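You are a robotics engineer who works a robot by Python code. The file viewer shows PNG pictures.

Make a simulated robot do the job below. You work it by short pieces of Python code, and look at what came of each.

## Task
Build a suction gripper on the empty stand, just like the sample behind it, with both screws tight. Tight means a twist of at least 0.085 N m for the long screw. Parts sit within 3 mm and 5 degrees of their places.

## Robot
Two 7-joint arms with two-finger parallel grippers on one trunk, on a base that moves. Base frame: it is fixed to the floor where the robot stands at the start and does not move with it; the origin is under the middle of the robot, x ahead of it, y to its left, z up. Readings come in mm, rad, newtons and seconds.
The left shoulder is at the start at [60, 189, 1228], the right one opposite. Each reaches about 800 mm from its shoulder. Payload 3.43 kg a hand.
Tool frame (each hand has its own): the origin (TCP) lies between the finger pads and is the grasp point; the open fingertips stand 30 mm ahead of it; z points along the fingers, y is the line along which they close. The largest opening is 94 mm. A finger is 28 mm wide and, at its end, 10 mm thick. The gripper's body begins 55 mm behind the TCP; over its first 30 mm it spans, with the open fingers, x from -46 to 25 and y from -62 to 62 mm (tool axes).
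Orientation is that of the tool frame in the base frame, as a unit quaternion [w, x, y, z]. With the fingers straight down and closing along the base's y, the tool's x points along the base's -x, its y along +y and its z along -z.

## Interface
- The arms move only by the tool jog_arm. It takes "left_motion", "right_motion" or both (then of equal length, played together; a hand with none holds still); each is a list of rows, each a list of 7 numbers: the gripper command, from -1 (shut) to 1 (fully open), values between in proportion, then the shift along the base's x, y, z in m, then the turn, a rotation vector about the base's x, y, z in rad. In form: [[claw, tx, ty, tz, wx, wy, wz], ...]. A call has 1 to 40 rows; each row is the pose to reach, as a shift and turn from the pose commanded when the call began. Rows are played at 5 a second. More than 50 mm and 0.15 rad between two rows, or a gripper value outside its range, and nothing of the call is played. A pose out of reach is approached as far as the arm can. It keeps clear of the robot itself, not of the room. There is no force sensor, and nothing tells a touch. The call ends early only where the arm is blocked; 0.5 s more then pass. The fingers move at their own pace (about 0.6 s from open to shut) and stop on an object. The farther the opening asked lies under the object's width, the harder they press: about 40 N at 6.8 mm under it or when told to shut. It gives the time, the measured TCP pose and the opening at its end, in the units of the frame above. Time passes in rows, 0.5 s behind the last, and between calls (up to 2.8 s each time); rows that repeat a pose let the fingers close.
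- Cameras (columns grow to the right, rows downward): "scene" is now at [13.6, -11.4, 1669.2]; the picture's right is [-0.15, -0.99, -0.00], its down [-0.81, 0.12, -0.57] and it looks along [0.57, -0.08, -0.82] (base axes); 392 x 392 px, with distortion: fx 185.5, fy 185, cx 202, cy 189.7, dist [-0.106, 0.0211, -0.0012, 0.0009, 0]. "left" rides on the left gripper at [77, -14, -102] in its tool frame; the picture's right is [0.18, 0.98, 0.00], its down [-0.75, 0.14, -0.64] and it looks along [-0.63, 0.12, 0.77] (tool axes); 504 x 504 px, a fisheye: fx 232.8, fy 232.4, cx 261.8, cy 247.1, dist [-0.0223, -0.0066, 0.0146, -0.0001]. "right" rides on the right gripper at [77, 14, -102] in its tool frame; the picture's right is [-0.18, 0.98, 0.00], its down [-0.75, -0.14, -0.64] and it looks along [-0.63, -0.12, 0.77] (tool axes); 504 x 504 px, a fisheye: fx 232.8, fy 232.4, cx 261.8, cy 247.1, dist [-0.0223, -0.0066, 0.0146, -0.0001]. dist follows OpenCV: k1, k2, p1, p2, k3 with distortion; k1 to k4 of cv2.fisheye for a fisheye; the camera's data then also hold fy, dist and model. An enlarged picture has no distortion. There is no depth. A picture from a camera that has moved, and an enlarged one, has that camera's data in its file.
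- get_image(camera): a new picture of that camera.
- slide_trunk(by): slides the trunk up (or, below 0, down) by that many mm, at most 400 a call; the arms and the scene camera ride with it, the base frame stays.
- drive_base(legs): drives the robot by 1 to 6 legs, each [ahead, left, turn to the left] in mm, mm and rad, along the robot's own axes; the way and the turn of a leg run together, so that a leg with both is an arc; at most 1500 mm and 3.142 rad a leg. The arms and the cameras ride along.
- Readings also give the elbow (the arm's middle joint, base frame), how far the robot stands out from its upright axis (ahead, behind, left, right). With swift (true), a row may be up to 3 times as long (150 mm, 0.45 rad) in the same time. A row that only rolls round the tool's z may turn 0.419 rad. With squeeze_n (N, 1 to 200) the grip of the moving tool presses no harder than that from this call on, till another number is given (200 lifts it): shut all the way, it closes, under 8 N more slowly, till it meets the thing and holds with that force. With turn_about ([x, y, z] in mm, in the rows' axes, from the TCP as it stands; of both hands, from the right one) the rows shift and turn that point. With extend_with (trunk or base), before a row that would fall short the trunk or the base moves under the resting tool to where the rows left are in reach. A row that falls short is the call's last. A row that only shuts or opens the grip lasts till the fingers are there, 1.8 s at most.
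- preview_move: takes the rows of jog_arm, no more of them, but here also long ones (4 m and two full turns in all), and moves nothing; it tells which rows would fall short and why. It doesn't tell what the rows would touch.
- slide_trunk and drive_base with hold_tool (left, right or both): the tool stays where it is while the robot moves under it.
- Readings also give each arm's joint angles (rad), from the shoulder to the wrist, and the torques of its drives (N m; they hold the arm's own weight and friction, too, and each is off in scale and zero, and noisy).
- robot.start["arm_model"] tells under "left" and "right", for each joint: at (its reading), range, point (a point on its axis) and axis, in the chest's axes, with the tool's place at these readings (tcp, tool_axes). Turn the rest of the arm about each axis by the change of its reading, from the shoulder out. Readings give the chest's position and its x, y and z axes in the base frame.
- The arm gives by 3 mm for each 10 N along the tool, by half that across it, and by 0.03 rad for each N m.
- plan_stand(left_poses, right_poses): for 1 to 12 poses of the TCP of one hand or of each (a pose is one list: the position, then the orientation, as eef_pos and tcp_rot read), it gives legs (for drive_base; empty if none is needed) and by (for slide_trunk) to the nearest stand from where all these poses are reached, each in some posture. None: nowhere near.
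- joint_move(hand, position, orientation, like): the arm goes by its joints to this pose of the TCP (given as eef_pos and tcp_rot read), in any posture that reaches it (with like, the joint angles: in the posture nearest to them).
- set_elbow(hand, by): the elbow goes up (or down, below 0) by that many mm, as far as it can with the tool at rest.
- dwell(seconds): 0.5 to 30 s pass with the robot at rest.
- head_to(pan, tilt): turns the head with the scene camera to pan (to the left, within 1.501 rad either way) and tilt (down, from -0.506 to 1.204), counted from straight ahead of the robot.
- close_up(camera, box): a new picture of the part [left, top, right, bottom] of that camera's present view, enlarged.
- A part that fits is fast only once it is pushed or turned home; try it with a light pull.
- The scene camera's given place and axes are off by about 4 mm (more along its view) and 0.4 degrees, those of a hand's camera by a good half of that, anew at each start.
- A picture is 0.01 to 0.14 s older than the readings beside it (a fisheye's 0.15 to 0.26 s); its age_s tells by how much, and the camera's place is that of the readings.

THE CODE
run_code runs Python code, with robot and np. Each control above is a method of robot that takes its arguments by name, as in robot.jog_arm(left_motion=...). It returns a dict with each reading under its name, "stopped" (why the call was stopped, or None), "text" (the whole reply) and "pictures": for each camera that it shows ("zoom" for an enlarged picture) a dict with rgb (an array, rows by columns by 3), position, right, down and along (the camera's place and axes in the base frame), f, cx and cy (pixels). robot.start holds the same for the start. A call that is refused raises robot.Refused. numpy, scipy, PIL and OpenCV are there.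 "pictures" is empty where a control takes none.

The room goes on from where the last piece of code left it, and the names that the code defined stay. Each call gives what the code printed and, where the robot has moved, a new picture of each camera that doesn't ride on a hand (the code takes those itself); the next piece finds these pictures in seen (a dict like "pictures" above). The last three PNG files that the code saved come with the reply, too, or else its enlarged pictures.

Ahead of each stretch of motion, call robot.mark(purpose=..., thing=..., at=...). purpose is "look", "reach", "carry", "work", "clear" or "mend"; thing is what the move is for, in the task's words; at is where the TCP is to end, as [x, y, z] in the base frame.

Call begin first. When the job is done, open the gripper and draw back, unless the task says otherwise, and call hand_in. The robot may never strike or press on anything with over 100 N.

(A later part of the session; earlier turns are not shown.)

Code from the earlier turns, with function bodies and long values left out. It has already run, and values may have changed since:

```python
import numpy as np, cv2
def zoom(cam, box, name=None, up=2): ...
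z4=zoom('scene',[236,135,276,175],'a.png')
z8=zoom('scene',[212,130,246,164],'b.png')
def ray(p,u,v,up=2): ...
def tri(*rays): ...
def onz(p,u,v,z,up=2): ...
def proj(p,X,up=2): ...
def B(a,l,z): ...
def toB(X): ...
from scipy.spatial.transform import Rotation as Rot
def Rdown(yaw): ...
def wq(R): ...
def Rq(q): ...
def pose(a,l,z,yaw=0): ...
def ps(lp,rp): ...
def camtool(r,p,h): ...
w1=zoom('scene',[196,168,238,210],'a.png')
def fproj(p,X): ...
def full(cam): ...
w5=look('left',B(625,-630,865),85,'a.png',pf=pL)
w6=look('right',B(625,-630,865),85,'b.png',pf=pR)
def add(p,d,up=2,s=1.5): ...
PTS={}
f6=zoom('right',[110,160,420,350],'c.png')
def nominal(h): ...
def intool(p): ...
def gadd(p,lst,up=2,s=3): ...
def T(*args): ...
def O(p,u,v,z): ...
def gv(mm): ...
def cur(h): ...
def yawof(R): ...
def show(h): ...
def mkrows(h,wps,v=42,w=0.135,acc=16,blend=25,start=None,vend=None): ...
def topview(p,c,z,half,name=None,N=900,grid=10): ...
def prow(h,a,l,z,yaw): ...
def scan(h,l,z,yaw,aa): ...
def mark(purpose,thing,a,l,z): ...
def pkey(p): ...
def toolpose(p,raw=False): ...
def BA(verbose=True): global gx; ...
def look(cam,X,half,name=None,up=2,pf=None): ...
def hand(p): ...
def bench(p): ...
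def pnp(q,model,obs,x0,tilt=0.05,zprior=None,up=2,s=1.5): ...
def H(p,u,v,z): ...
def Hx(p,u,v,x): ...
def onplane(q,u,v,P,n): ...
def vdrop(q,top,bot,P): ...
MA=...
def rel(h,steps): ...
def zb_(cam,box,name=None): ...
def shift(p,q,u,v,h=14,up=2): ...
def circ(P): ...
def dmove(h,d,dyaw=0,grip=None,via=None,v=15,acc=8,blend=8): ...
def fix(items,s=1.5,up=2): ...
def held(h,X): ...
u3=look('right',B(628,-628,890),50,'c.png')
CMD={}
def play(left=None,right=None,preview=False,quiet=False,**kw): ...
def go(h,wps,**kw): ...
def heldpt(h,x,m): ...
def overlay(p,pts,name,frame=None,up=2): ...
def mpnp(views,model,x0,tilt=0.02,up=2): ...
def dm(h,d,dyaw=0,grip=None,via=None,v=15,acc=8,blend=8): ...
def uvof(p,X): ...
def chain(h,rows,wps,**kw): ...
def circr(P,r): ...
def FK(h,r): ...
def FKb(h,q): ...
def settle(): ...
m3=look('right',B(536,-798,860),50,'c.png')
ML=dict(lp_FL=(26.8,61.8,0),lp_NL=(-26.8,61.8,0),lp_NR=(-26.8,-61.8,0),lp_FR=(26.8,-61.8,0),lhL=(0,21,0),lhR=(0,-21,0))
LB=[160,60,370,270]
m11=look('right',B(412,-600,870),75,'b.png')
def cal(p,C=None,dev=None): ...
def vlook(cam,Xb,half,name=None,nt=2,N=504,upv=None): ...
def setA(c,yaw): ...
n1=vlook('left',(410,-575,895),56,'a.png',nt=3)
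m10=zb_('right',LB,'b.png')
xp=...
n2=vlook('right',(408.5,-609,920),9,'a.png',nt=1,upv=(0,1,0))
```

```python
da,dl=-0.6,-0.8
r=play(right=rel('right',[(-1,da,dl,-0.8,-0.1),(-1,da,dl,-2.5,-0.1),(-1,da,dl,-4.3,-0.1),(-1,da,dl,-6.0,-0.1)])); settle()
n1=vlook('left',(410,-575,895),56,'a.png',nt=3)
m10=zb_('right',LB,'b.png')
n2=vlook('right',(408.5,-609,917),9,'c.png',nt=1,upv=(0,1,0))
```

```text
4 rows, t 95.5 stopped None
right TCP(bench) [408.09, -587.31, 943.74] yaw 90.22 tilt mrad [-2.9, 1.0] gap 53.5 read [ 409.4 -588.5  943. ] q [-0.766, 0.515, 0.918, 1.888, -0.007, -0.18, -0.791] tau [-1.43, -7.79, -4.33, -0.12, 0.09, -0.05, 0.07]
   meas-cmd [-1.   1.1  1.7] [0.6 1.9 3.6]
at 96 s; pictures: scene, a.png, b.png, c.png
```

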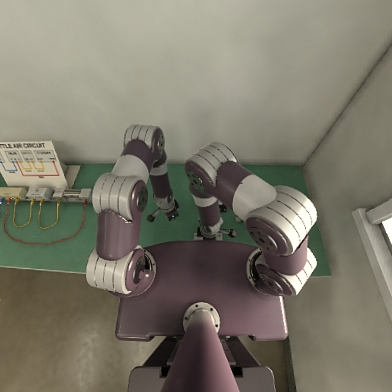

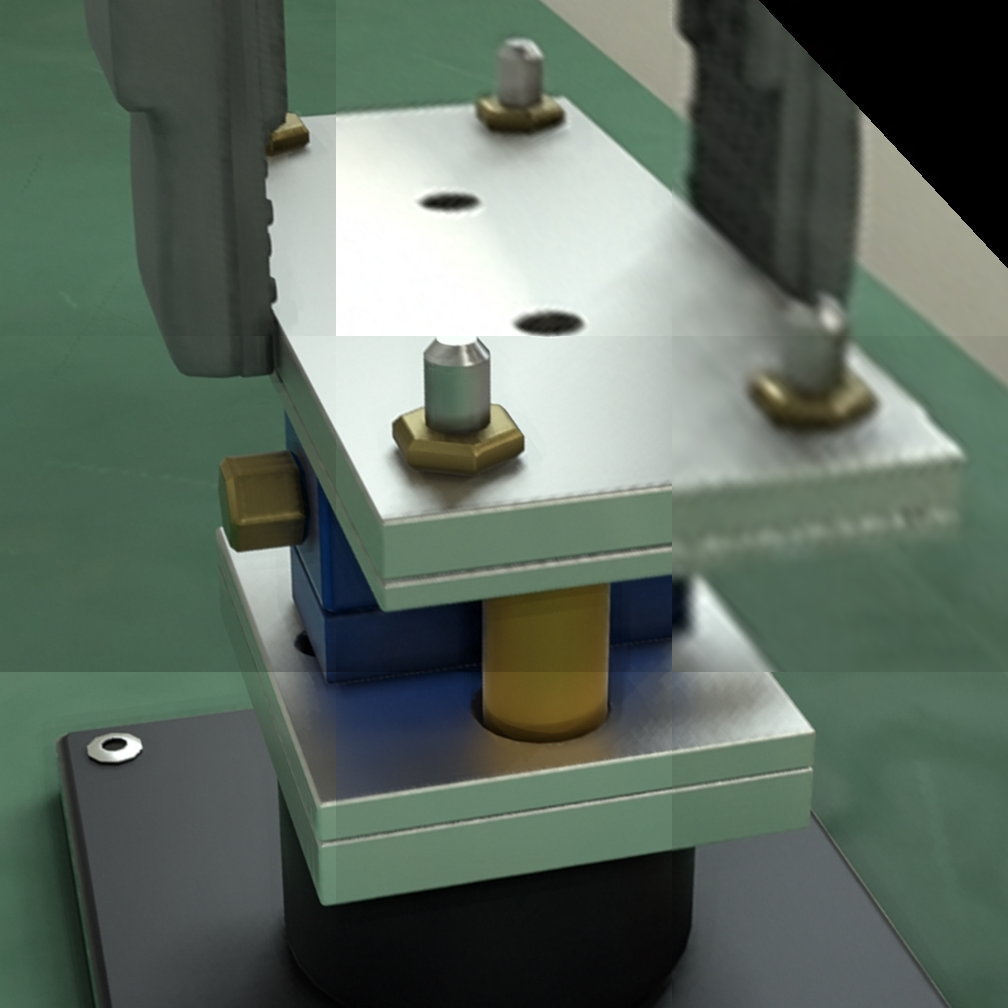

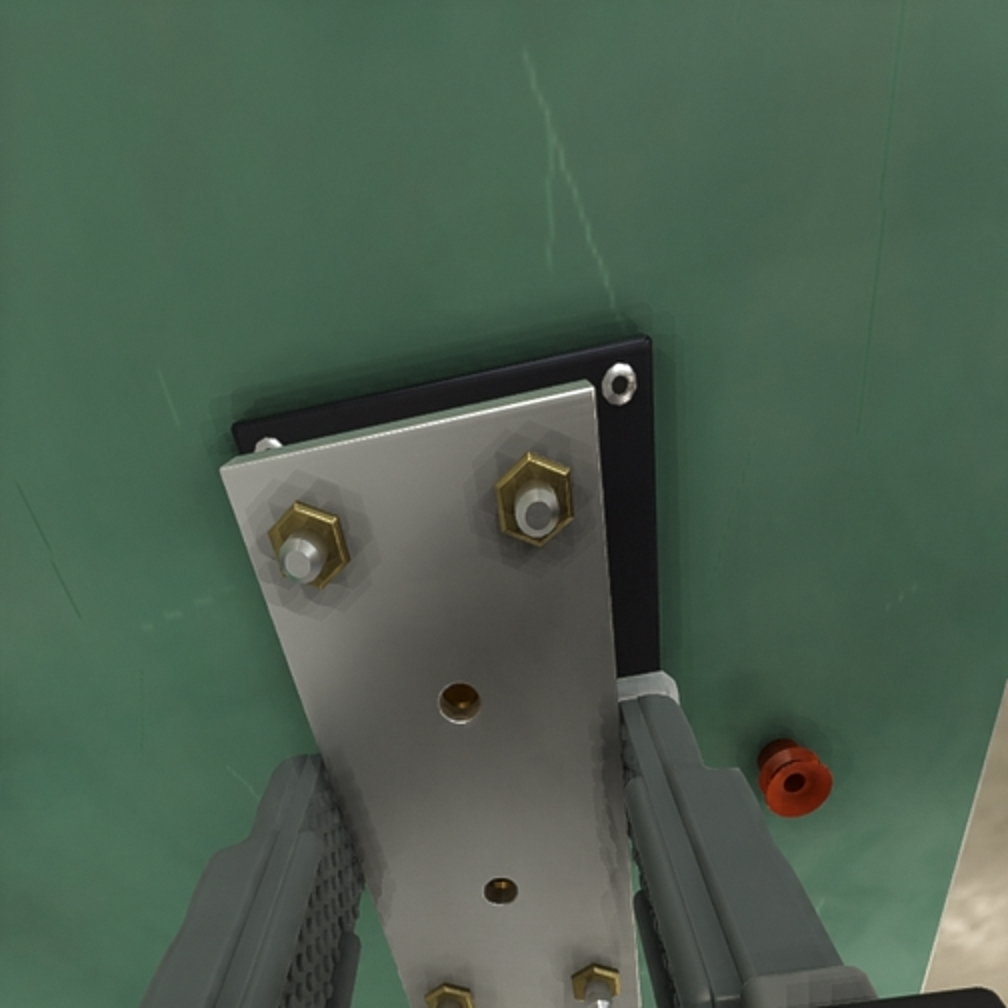

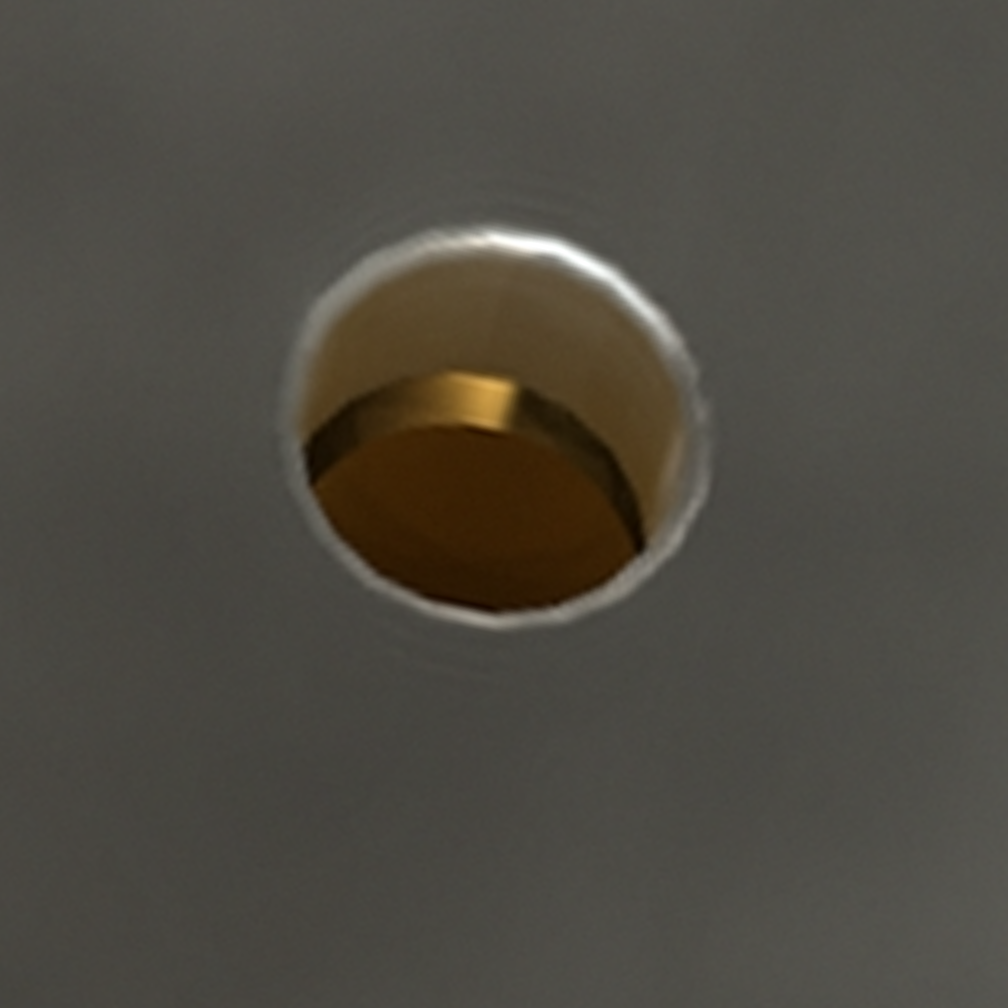

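```python
fix([(n1,dict(FR=(114,747),Aa1=(320,803),Aa2=(814,732),Aa4=(219,528)))],s=2)
fix([(m10,dict(NR=(619,384)))],s=1.5)
xp=mpnp([(bench(m10),dict(lp_FR=(220,467),lp_NR=(595,387),lhR=(459,701),lhL=(501,891)),1.5),(bench(n1),dict(lp_FL=(383,519),lp_NR=(565,97),lhL=(550,323),lhR=(449,201)),2)],ML,(409,-588,919))
print('above adapter',xp[2]-873.1,'sample',[toB(PTS[k])[2]-toB(PTS['sa_NL'])[2] for k in ('sp_NL','sp_NR')])
print('screws',T((z4,429,300),(m3,694,589),(f6,589,257)),T((z4,528,251),(m3,291,657),(f6,502,271)))
print('holder top',T((z4,400,404),(m3,818,363)),T((z4,576,314),(m3,116,487)),T((z4,345,354),(m3,830,616)))
print('sample screws',T((w1,475,364),(w5,407,710),(z8,507,311)),T((w1,306,363),(w6,657,713),(z8,383,369),(u3,764,678)),toB(PTS['sa_NL']))
```

```text
fix [0.78, -0.25, -0.07, -0.37, -0.0, 0.17] sd [0.28, 0.49, 0.37] res px [2.7, -2.4, -0.3, 2.1, -1.0, -1.4, -1.6, 1.2]
fix [0.42, -0.27, -0.08, -0.12, -0.19, 0.01] sd [0.37, 0.32, 0.69] res px [-0.4, -0.3]
pos [408.15, -588.16, 919.32] rx,ry,yaw deg [0.15, 0.21, 0.25] sd [0.08, 0.1, 0.11] [0.24, 0.58, 0.09] res [0.1, 0.6, -0.3, -0.7, 1.1, 0.6, 0.1, -0.5, -0.3, 0.1, -0.0, -0.0, -0.5, -0.3, 0.2, 0.2]
above adapter 46.22012719022666 sample [np.float64(45.80460801366064), np.float64(46.62223627930575)]
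screws (array([ 538.3, -776.6,  880.1]), [0.01, 0.33, 0.34]) (array([ 538.3, -820.9,  879.4]), [0.11, 0.15, 0.26])
holder top (array([ 524.5, -759.2,  854.3]), [0.38, 0.38]) (array([ 524.3, -838.6,  854. ]), [0.27, 0.27]) (array([ 551.5, -759.2,  855.1]), [0.49, 0.49])
sample screws (array([ 629. , -649.9,  925.2]), [0.14, 0.47, 0.37]) (array([ 629.6, -608. ,  925.5]), [0.58, 0.58, 0.4, 1.49]) [ 601.9 -594.7  873.4]
at 96 s; pictures: none, as the robot has not moved
```

```python
mark('clear','long plate',408,-590,985)
CMD['right']=(B(408.5,-588.2,942.5),CMD['right'][1])
rr=rel('right',[(gv(52),0,0,1.0),(gv(66),0,0,1.2)])
rr=chain('right',rr,[((408.5,-589,985),90,None,14),((500,-745,975),135,gv(30)),((538.3,-776.6,950),150,gv(26)),((538.3,-776.6,922),150,None,14)],blend=16,acc=12)
play(right=rr,preview=True)
mark('reach','first screw',538.3,-776.6,905)
r=play(right=rr); settle()
s1=look('right',B(538.3,-776.6,868),26,'a.png')
n1=vlook('left',(410,-575,895),56,'b.png',nt=3)
```

```text
18 rows; every row is in reach
18 rows, t 100.1 stopped None
right TCP(bench) [539.27, -778.32, 922.23] yaw 149.78 tilt mrad [-2.0, 4.0] gap 25.9 read [ 537.7 -778.4  923.7] q [0.117, 0.667, 0.817, 1.669, -0.335, -0.01, -2.382] tau [-0.66, -10.77, -5.68, -0.93, 0.05, -0.08, 0.08]
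   meas-cmd [ 1.  -1.7  0.2] [ 4.   2.1 -3.9]
at 101 s; pictures: scene, a.png, b.png
```

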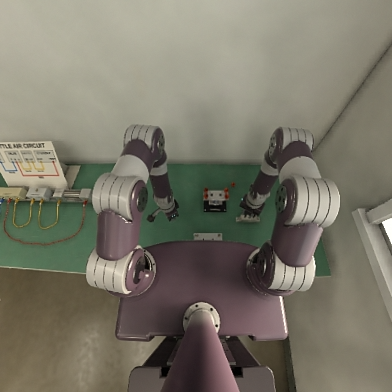

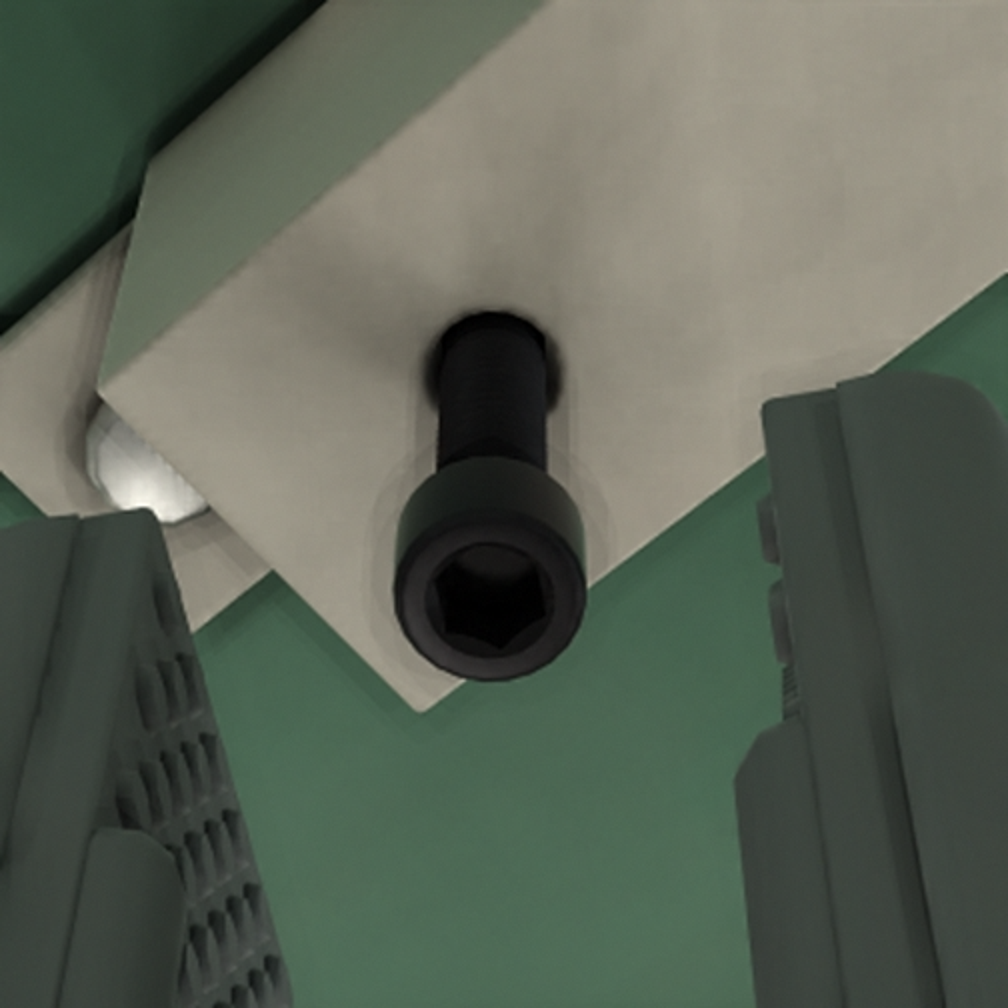

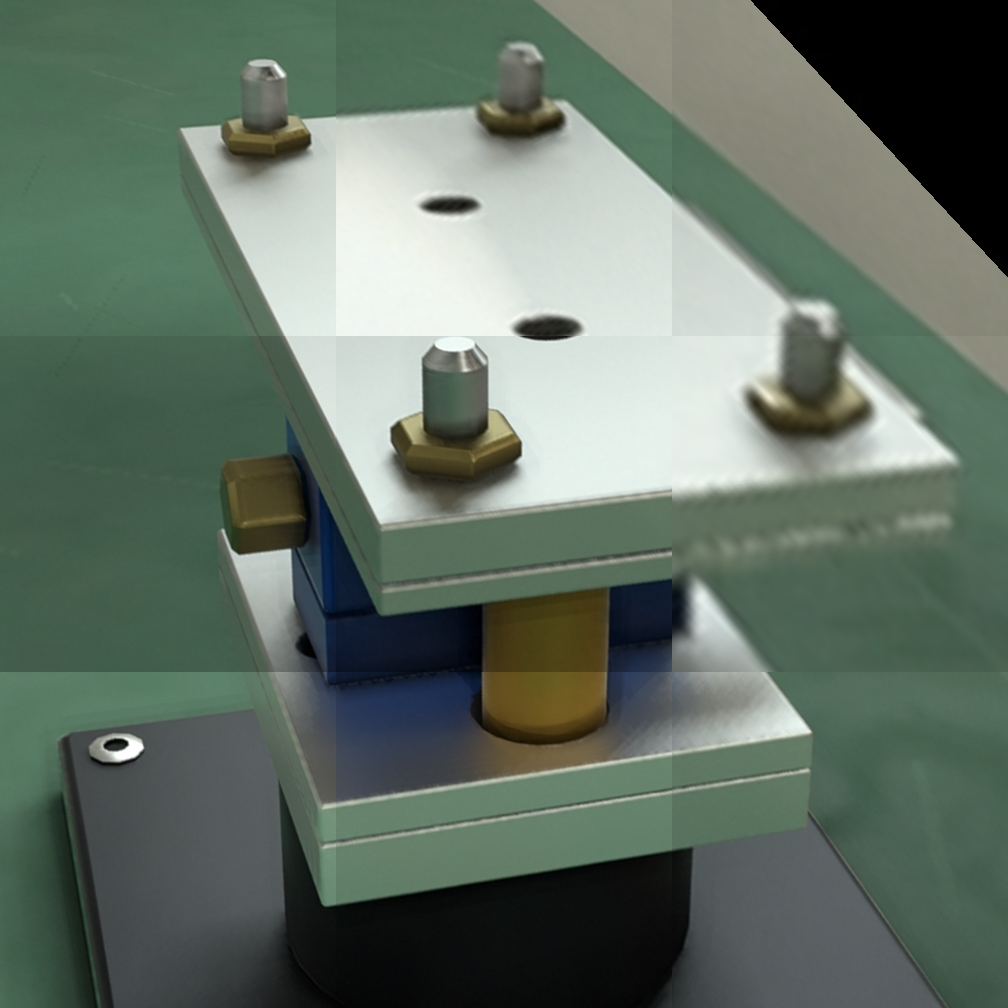

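```python
print(T((s1,490,603),(m3,694,589),(z4,429,300)),T((s1,102,390),(m3,830,616)),T((s1,422,714),(m3,818,363)))
ol=[(394,590),(587,594),(492,683),(415,647),(566,650)]
for z in (-41,-42.5,-44): print(z,H(s1,490,603,z),circ([H(s1,u,v,z-0.6) for u,v in [(394,590),(587,594),(491,508),(420,535),(562,537)]]),'under',circ([H(s1,u,v,z-6) for u,v in [(397,530),(420,485),(490,456),(560,485),(584,530)]]))
for z in (-67,-68.5): print(z,'hole',circ([H(s1,u,v,z) for u,v in [(428,375),(445,330),(494,310),(543,330),(562,375)]]))
print(toB(cur('right')[0]))
```

```text
(array([ 539.2, -777.1,  878.9]), [0.48, 0.46, 0.47]) (array([ 553.2, -758.7,  851.1]), [0.26, 0.26]) (array([ 525.5, -758.8,  851.7]), [0.14, 0.14])
-41 [ -0.5  -0.9 -41. ] [-0.55, -0.92, 4.83, 0.0] under [-0.64, -0.94, 4.84, 0.01]
-42.5 [  0.3  -1.1 -42.5] [0.25, -1.09, 4.88, 0.0] under [0.13, -1.09, 4.89, 0.01]
-44 [  1.1  -1.3 -44. ] [1.04, -1.25, 4.93, 0.0] under [0.89, -1.25, 4.93, 0.01]
-67 hole [-0.67, -0.83, 3.76, 0.02]
-68.5 hole [0.0, -0.96, 3.8, 0.02]
[ 539.6 -778.6  921.8]
at 101 s; pictures: none, as the robot has not moved
```

```python
rr=dm('right',(0.15,1.25,-17.8),0.2,grip=gv(17),v=10,acc=6); rr[0][0]=gv(24)
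rr+=[[gv(13)]+rr[-1][1:],[-1.0]+rr[-1][1:]]
r=play(right=rr); settle()
RSB=[205,145,305,245]
s2=zb_('right',RSB,'a.png')
```

```text
6 rows, t 102.4 stopped None
right TCP(bench) [538.23, -776.44, 906.1] yaw 150.32 tilt mrad [0.1, 4.2] gap 8.0 read [ 539.5 -777.   904.7] q [0.115, 0.689, 0.892, 1.571, -0.337, -0.012, -2.388] tau [-1.79, -10.61, -5.37, -1.11, 0.16, -0.21, 0.07]
   meas-cmd [-0.5 -0.7  1.8] [ 3.2 -0.6  3. ]
at 103 s; pictures: scene, a.png
```

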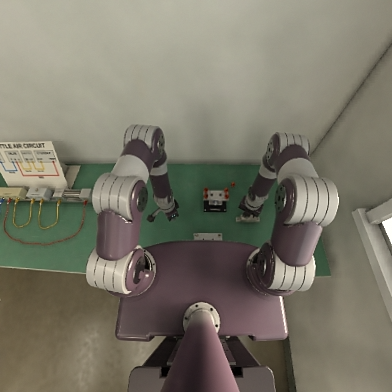

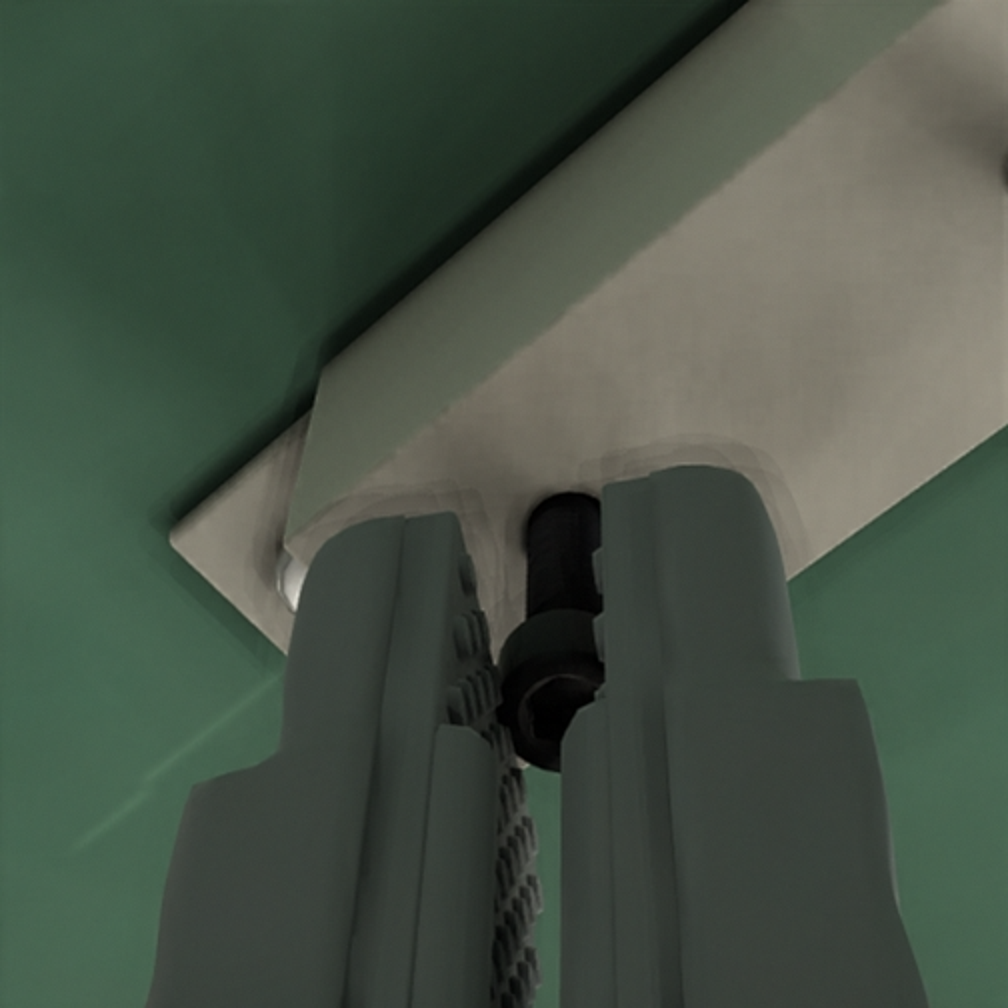

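```python
mark('carry','first screw',408.2,-609.2,953)
p=toB(CMD['right'][0])
rr=go('right',[((p[0],p[1],965),None,None,13),((470,-690,1025),178,None),((408.2,-612,1025),200,None,25),((408.2,-609.2,1009),200,None,8)],blend=18,acc=10)
play(right=rr,preview=True)
r=play(right=rr); settle()
s3=zb_('right',RSB,'a.png')
s4=look('right',B(408,-590,915),72,'b.png')
n1=vlook('left',(408,-600,945),48,'c.png',nt=3)
```

```text
18 rows; every row is in reach
18 rows, t 106.9 stopped None
right TCP(bench) [407.93, -610.73, 1007.55] yaw -160.06 tilt mrad [0.6, 0.0] gap 8.0 read [ 409.  -609.5 1008.3] q [-0.698, 0.105, 1.059, 1.976, -0.44, 0.002, -2.337] tau [-0.67, -7.32, -5.59, -1.14, 0.07, -0.19, 0.1]
   meas-cmd [-0.3 -1.5 -1.4] [ 0.  -0.6 -1. ]
at 107 s; pictures: scene, a.png, b.png, c.png
```

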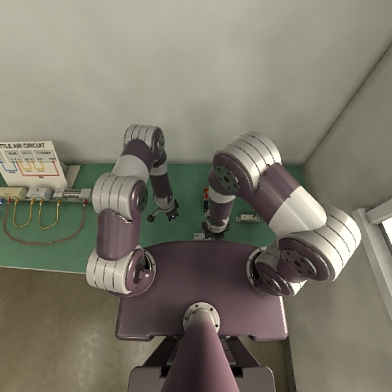

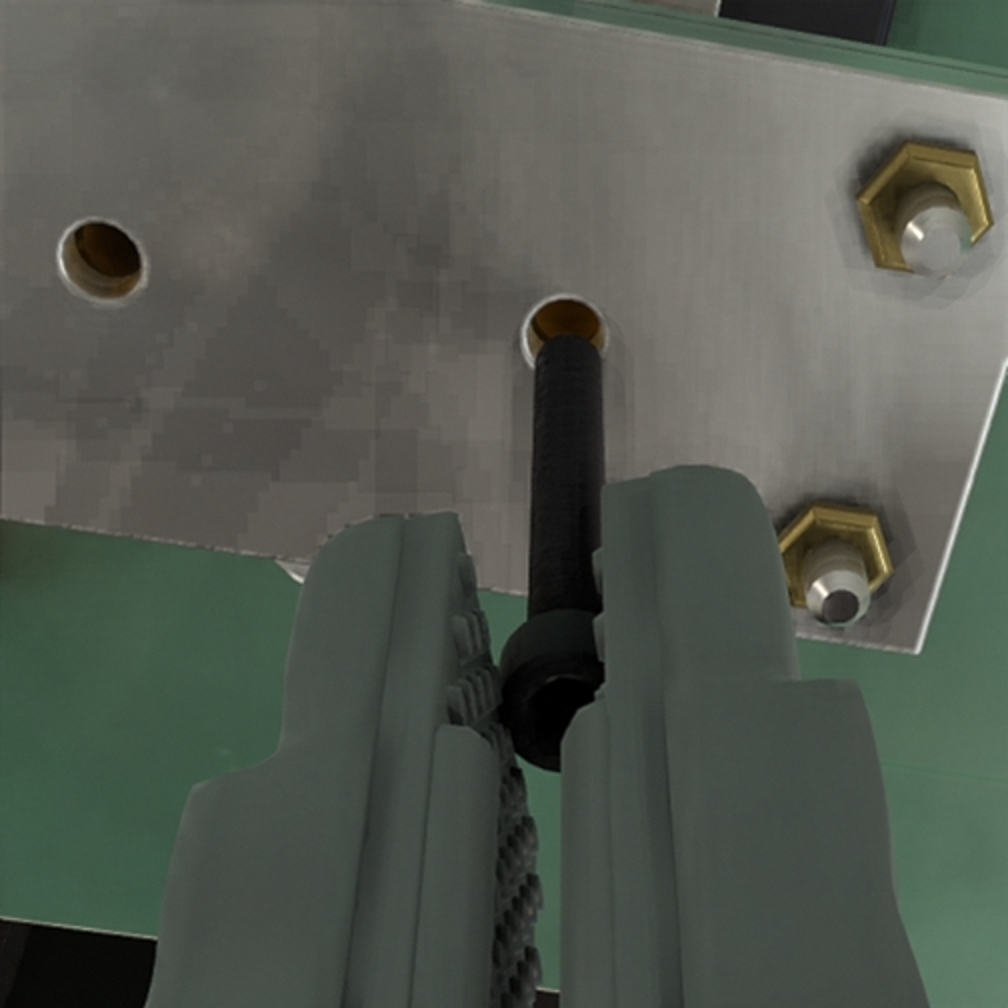

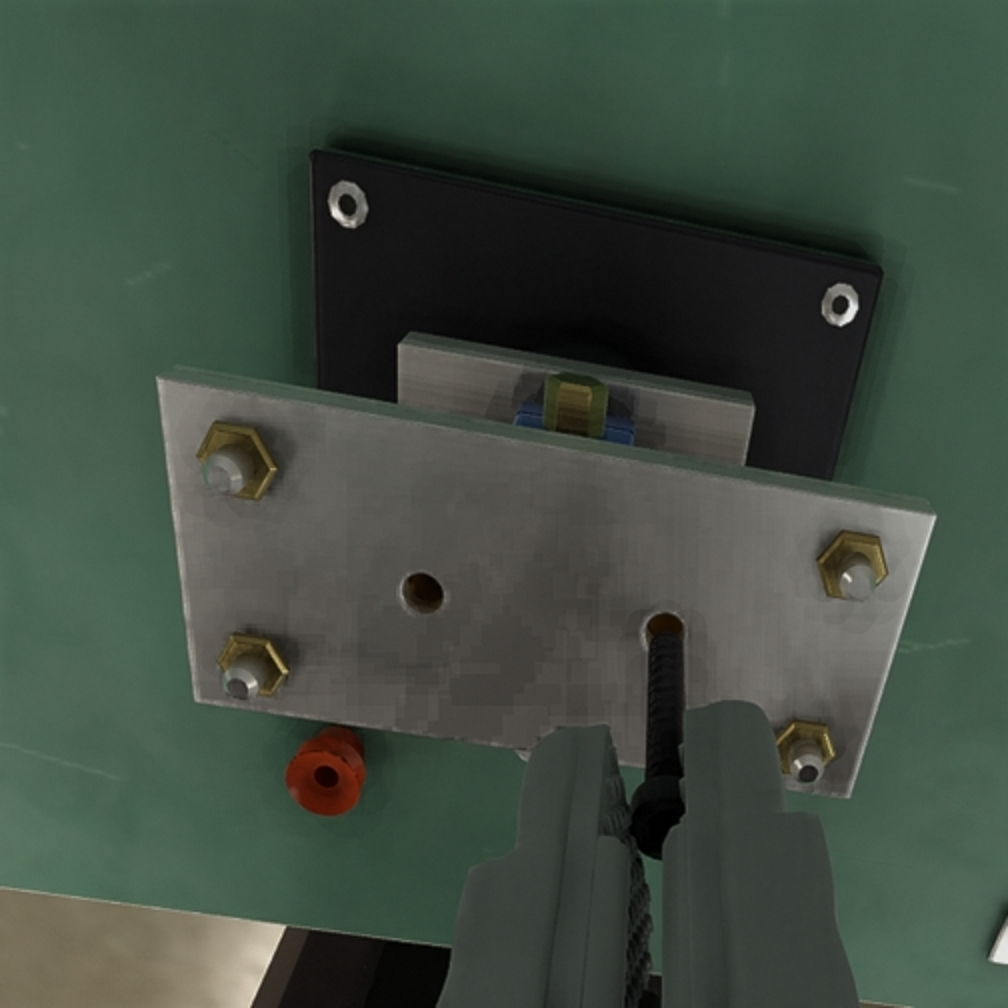

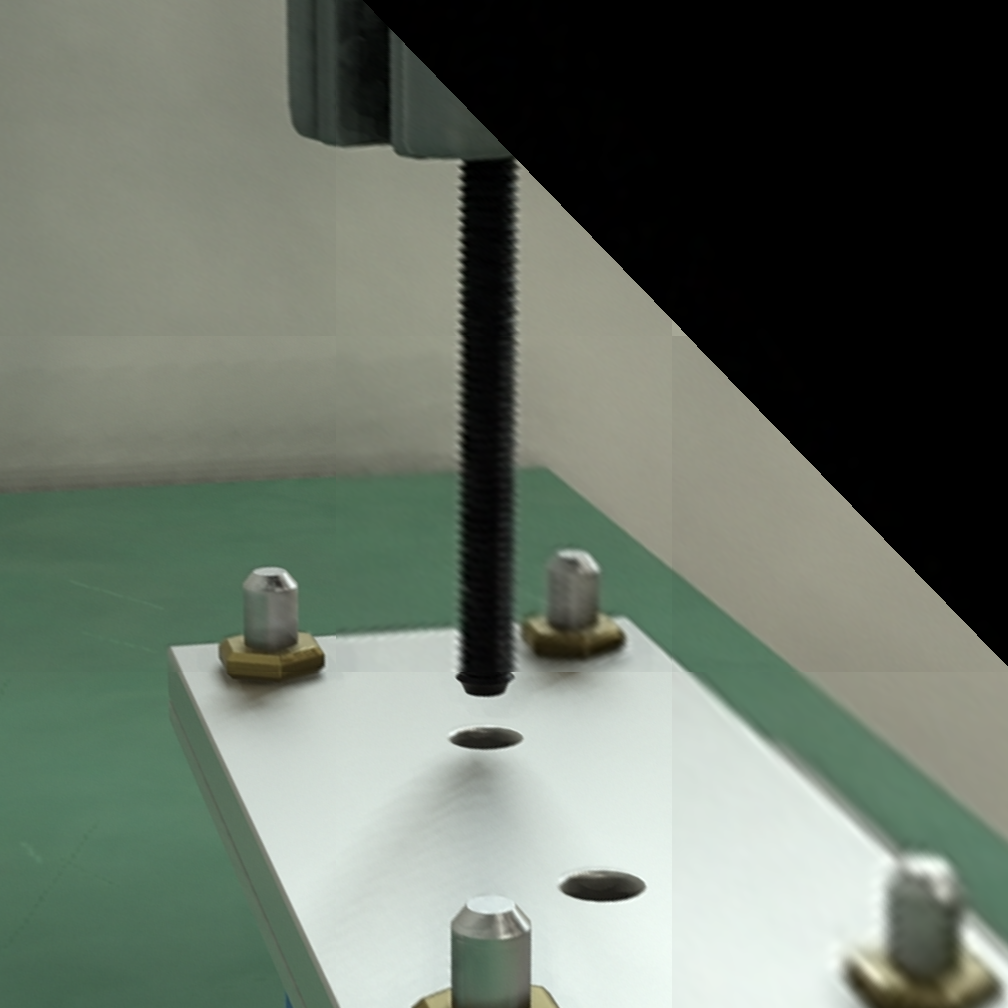

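```python
fix([(s4,dict(FL=(348,204),FR=(840,304),Aa1=(398,344),Aa4=(755,405)))],s=1.5)
xp=pnp(bench(s4),ML,dict(lp_FL=(157,378),lp_FR=(936,517),lp_NL=(194,701),lp_NR=(851,797),lhL=(422,593)),(408,-588,919),tilt=0.003,zprior=(919.3,0.2))
def setL(x):
    for k,m in ML.items(): PTS['L'+k]=B(*(x[:3]+Rot.from_rotvec([0,0,x[5]]).apply(m)))
setL(xp)
fix([(n1,dict(Llp_FR=(169,646),LlhR=(485,738),LlhL=(602,886)))],s=1.5)
hR=O(s3,565,335,919.3); print('hole',hR,toB(PTS['LlhR']),O(n1,485,738,919.3))
for z in (924.5,925.5): print('tip',circr([O(s3,u,v,z) for u,v in [(535,365),(545,343),(568,333),(592,343),(602,365)]],2.9))
print('tip stereo',T((s3,568,365),(n1,486,682)))
print('head',T((s3,557,665),(n1,489,150)), 'tcp',toB(cur('right')[0]))
```

```text
fix [-0.72, 0.7, 0.48, 0.24, 0.38, -0.45] sd [0.28, 0.27, 0.54] res px [-0.6, -0.1, 1.0, 0.7, -0.4, -1.5, -0.7, 1.4]
pos [408.17, -588.49, 919.13] rx,ry,yaw deg [-0.01, -0.05, 0.12] sd [0.13, 0.12, 0.18] [0.16, 0.17, 0.12] rms px 1.3
fix [0.65, -0.15, 0.42, 0.03, 0.08, 0.38] sd [0.26, 0.57, 0.32] res px [-0.5, 1.0, 0.6, -0.0, -0.4, -0.9]
hole [ 408.5 -609.3  919.3] [ 408.2 -609.5  919.1] [ 408.4 -609.   919.3]
tip [407.91, -609.74, 0.06]
tip [408.3, -609.68, 0.05]
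tip stereo (array([ 408.1, -609.7,  924.9]), [0.03, 0.03])
head (array([ 408.1, -608.9,  978. ]), [0.21, 0.21]) tcp [ 407.5 -609.8 1008.3]
at 107 s; pictures: none, as the robot has not moved
```

```python
r=play(right=rel('right',[(-1,0.2,0.1,-2),(-1,0.2,0.1,-5.5),(-1,0.2,0.0,-9.5),(-1,0.2,-0.1,-14)]))
z1_=cur('right')[0][2]; print(z1_)
n2=vlook('left',(408,-600,945),48,'a.png',nt=3)
```

```text
4 rows, t 108.6 stopped None
right TCP(bench) [408.33, -610.39, 995.05] yaw -160.08 tilt mrad [0.8, -0.7] gap 8.0 read [ 407.6 -609.7  994.9] q [-0.702, 0.091, 1.155, 1.89, -0.443, 0.003, -2.33] tau [-1.21, -7.25, -5.98, -0.85, 0.08, -0.17, 0.12]
   meas-cmd [ 0.  -0.7  0.4] [-0.7 -0.7 -1.2]
995.0454671049513
at 109 s; pictures: scene, a.png
```

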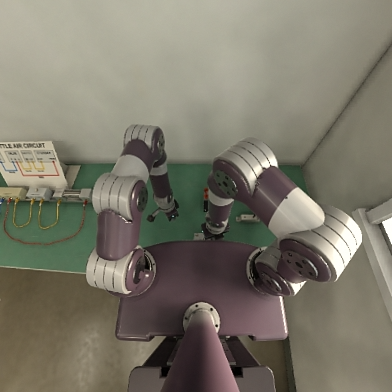

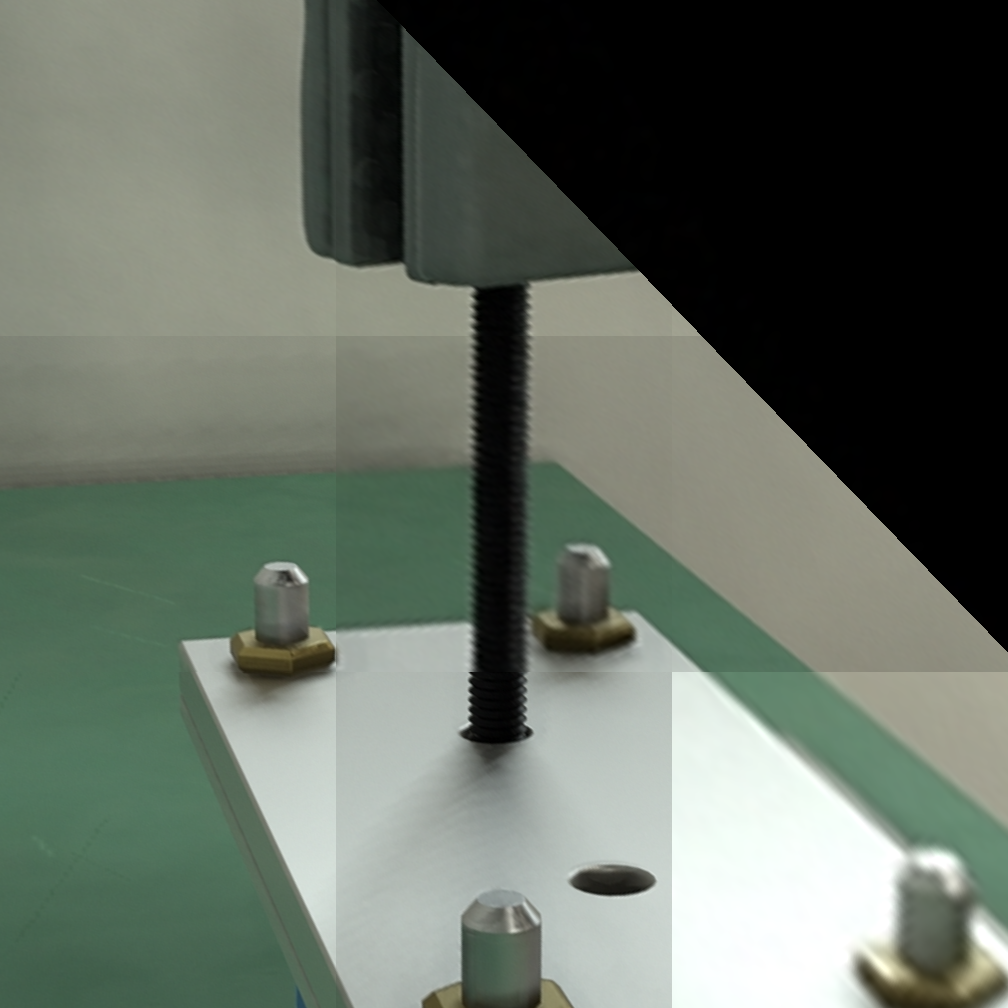

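```python
st=[(-1,0.2*f,-0.4*f,-42*f) for f in (0.1,0.25,0.42,0.59,0.74,0.86,0.94,1.0)]
r=play(right=rel('right',st)); settle()
n2=vlook('left',(408,-609,925),26,'a.png',nt=2)
s5=zb_('right',RSB,'b.png')
```

```text
8 rows, t 110.6 stopped None
right TCP(bench) [408.26, -608.96, 953.24] yaw -160.06 tilt mrad [-0.2, -1.3] gap 8.0 read [ 408.  -610.4  953.6] q [-0.7, 0.098, 1.41, 1.628, -0.459, 0.003, -2.316] tau [-0.9, -6.15, -5.42, -0.72, -0.03, -0.33, 0.07]
   meas-cmd [-0.3  1.3  0.5] [-1.1  0.6 -0.4]
at 111 s; pictures: scene, a.png, b.png
```

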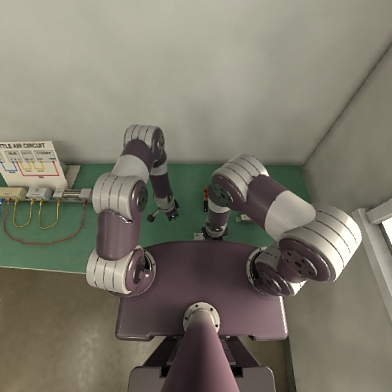

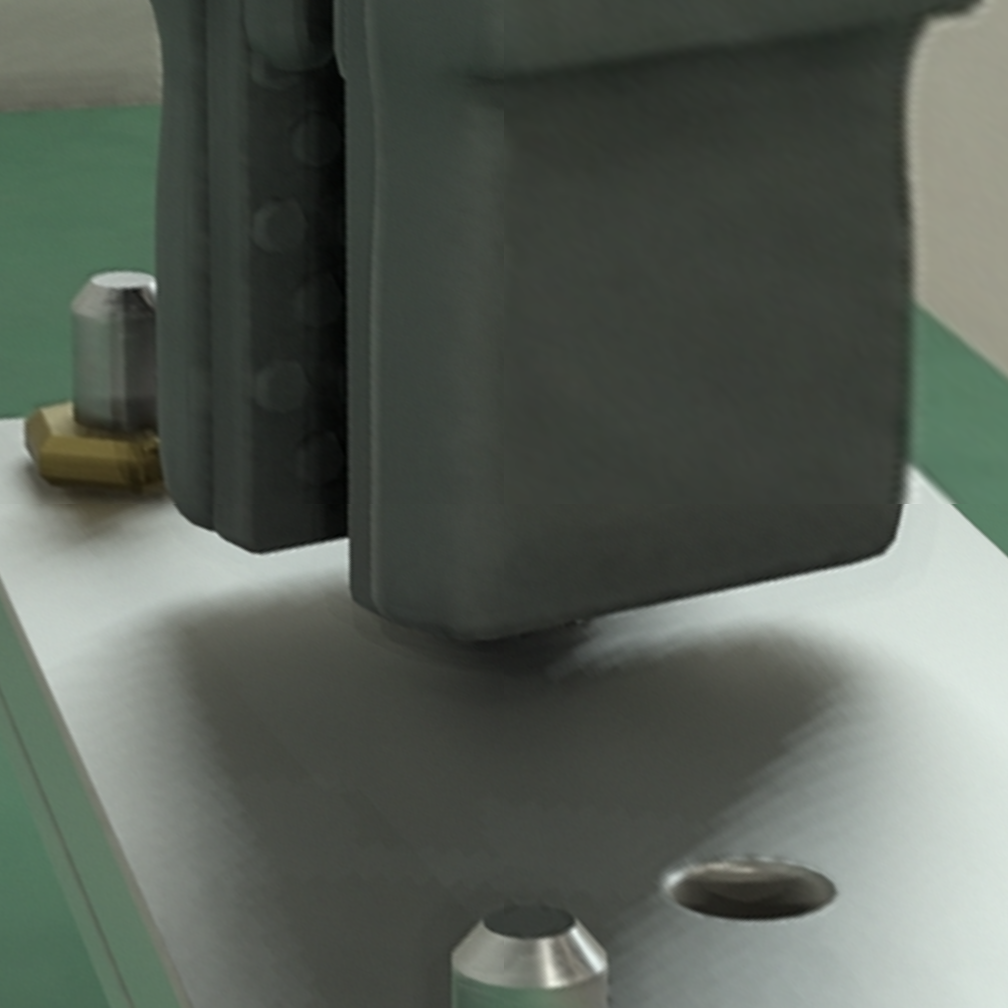

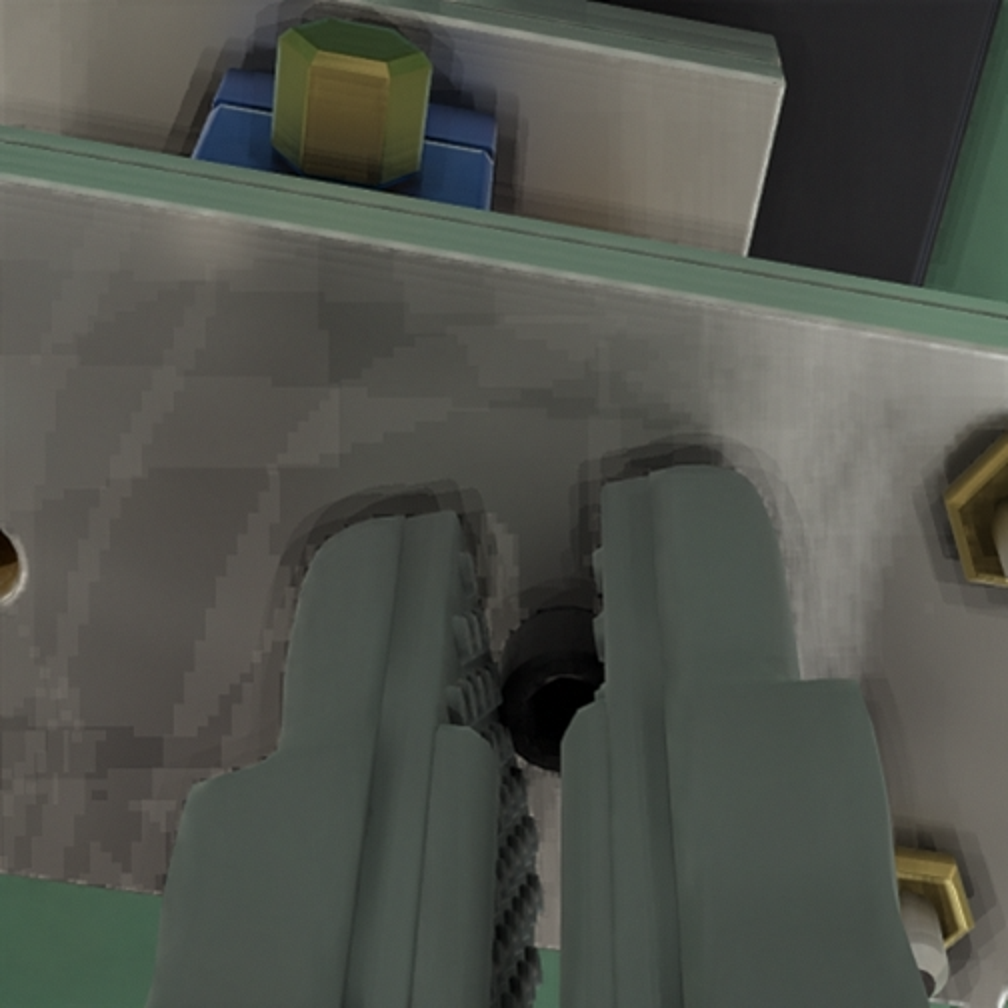

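```python
for z in (-30.5,-31.5): print(z,circr([H(s3,u,v,z) for u,v in [(500,665),(510,637),(530,617),(560,608),(593,616)]],4.9))
def stroke(deg,dz0=0,dz1=0,grip=-1,step=0.40,da=0,dl=0):
    a=np.radians(deg); n=int(np.ceil(abs(a)/step))+1
    w=np.ones(n); w[0]=w[-1]=0.5; f=np.cumsum(w)/w.sum()
    return [[float(grip)]+[float(v) for v in B(da,dl,dz0+(dz1-dz0)*x)/1000]+[0.,0.,float(a*x)] for x in f]
rr=stroke(-320,-1.0,-1.9)
play(right=rr,preview=True)
try:
    robot.preview_move(right_motion=stroke(-350,-1,-2))['text']; print(robot.preview_move(right_motion=stroke(-350,-1,-2))['text'])
except Exception as e: print(e)
```

```text
-30.5 [-0.24, 0.15, 0.13]
-31.5 [0.29, 0.03, 0.12]
15 rows; every row is in reach
every row is in reach
at 111 s; pictures: scene
```

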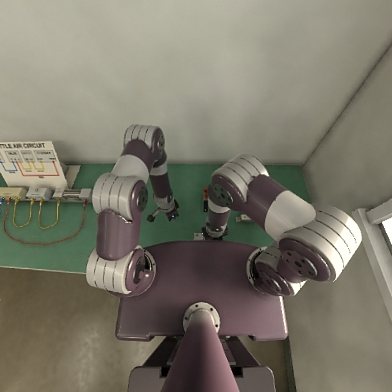

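```python
mark('work','first screw',408.3,-609.4,952)
k_before=vlook('left',(408,-609,925),26,nt=2)
rr=stroke(-305,-1.0,-1.85,step=0.36)
try:
    r=play(right=rr)
except robot.Refused as e:
    print(e); r=play(right=stroke(-305,-1.0,-1.85,step=0.145))
settle()
n3=vlook('left',(408,-609,925),26,'a.png',nt=2)
s6=zb_('right',RSB,'b.png')
n4=vlook('left',(410,-575,895),56,'c.png',nt=3)
```

```text
16 rows, t 115.0 stopped None
right TCP(bench) [408.58, -611.16, 951.28] yaw -104.54 tilt mrad [-2.6, 2.9] gap 8.0 read [ 408.2 -609.5  951.9] q [-0.695, 0.108, 1.405, 1.63, 2.168, 0.003, 0.365] tau [-0.48, -6.89, -4.82, -0.69, 0.1, -0.28, 0.13]
   meas-cmd [ 0.1 -1.2  0.3] [3.  3.1 8.7]
at 115 s; pictures: scene, a.png, b.png, c.png
```

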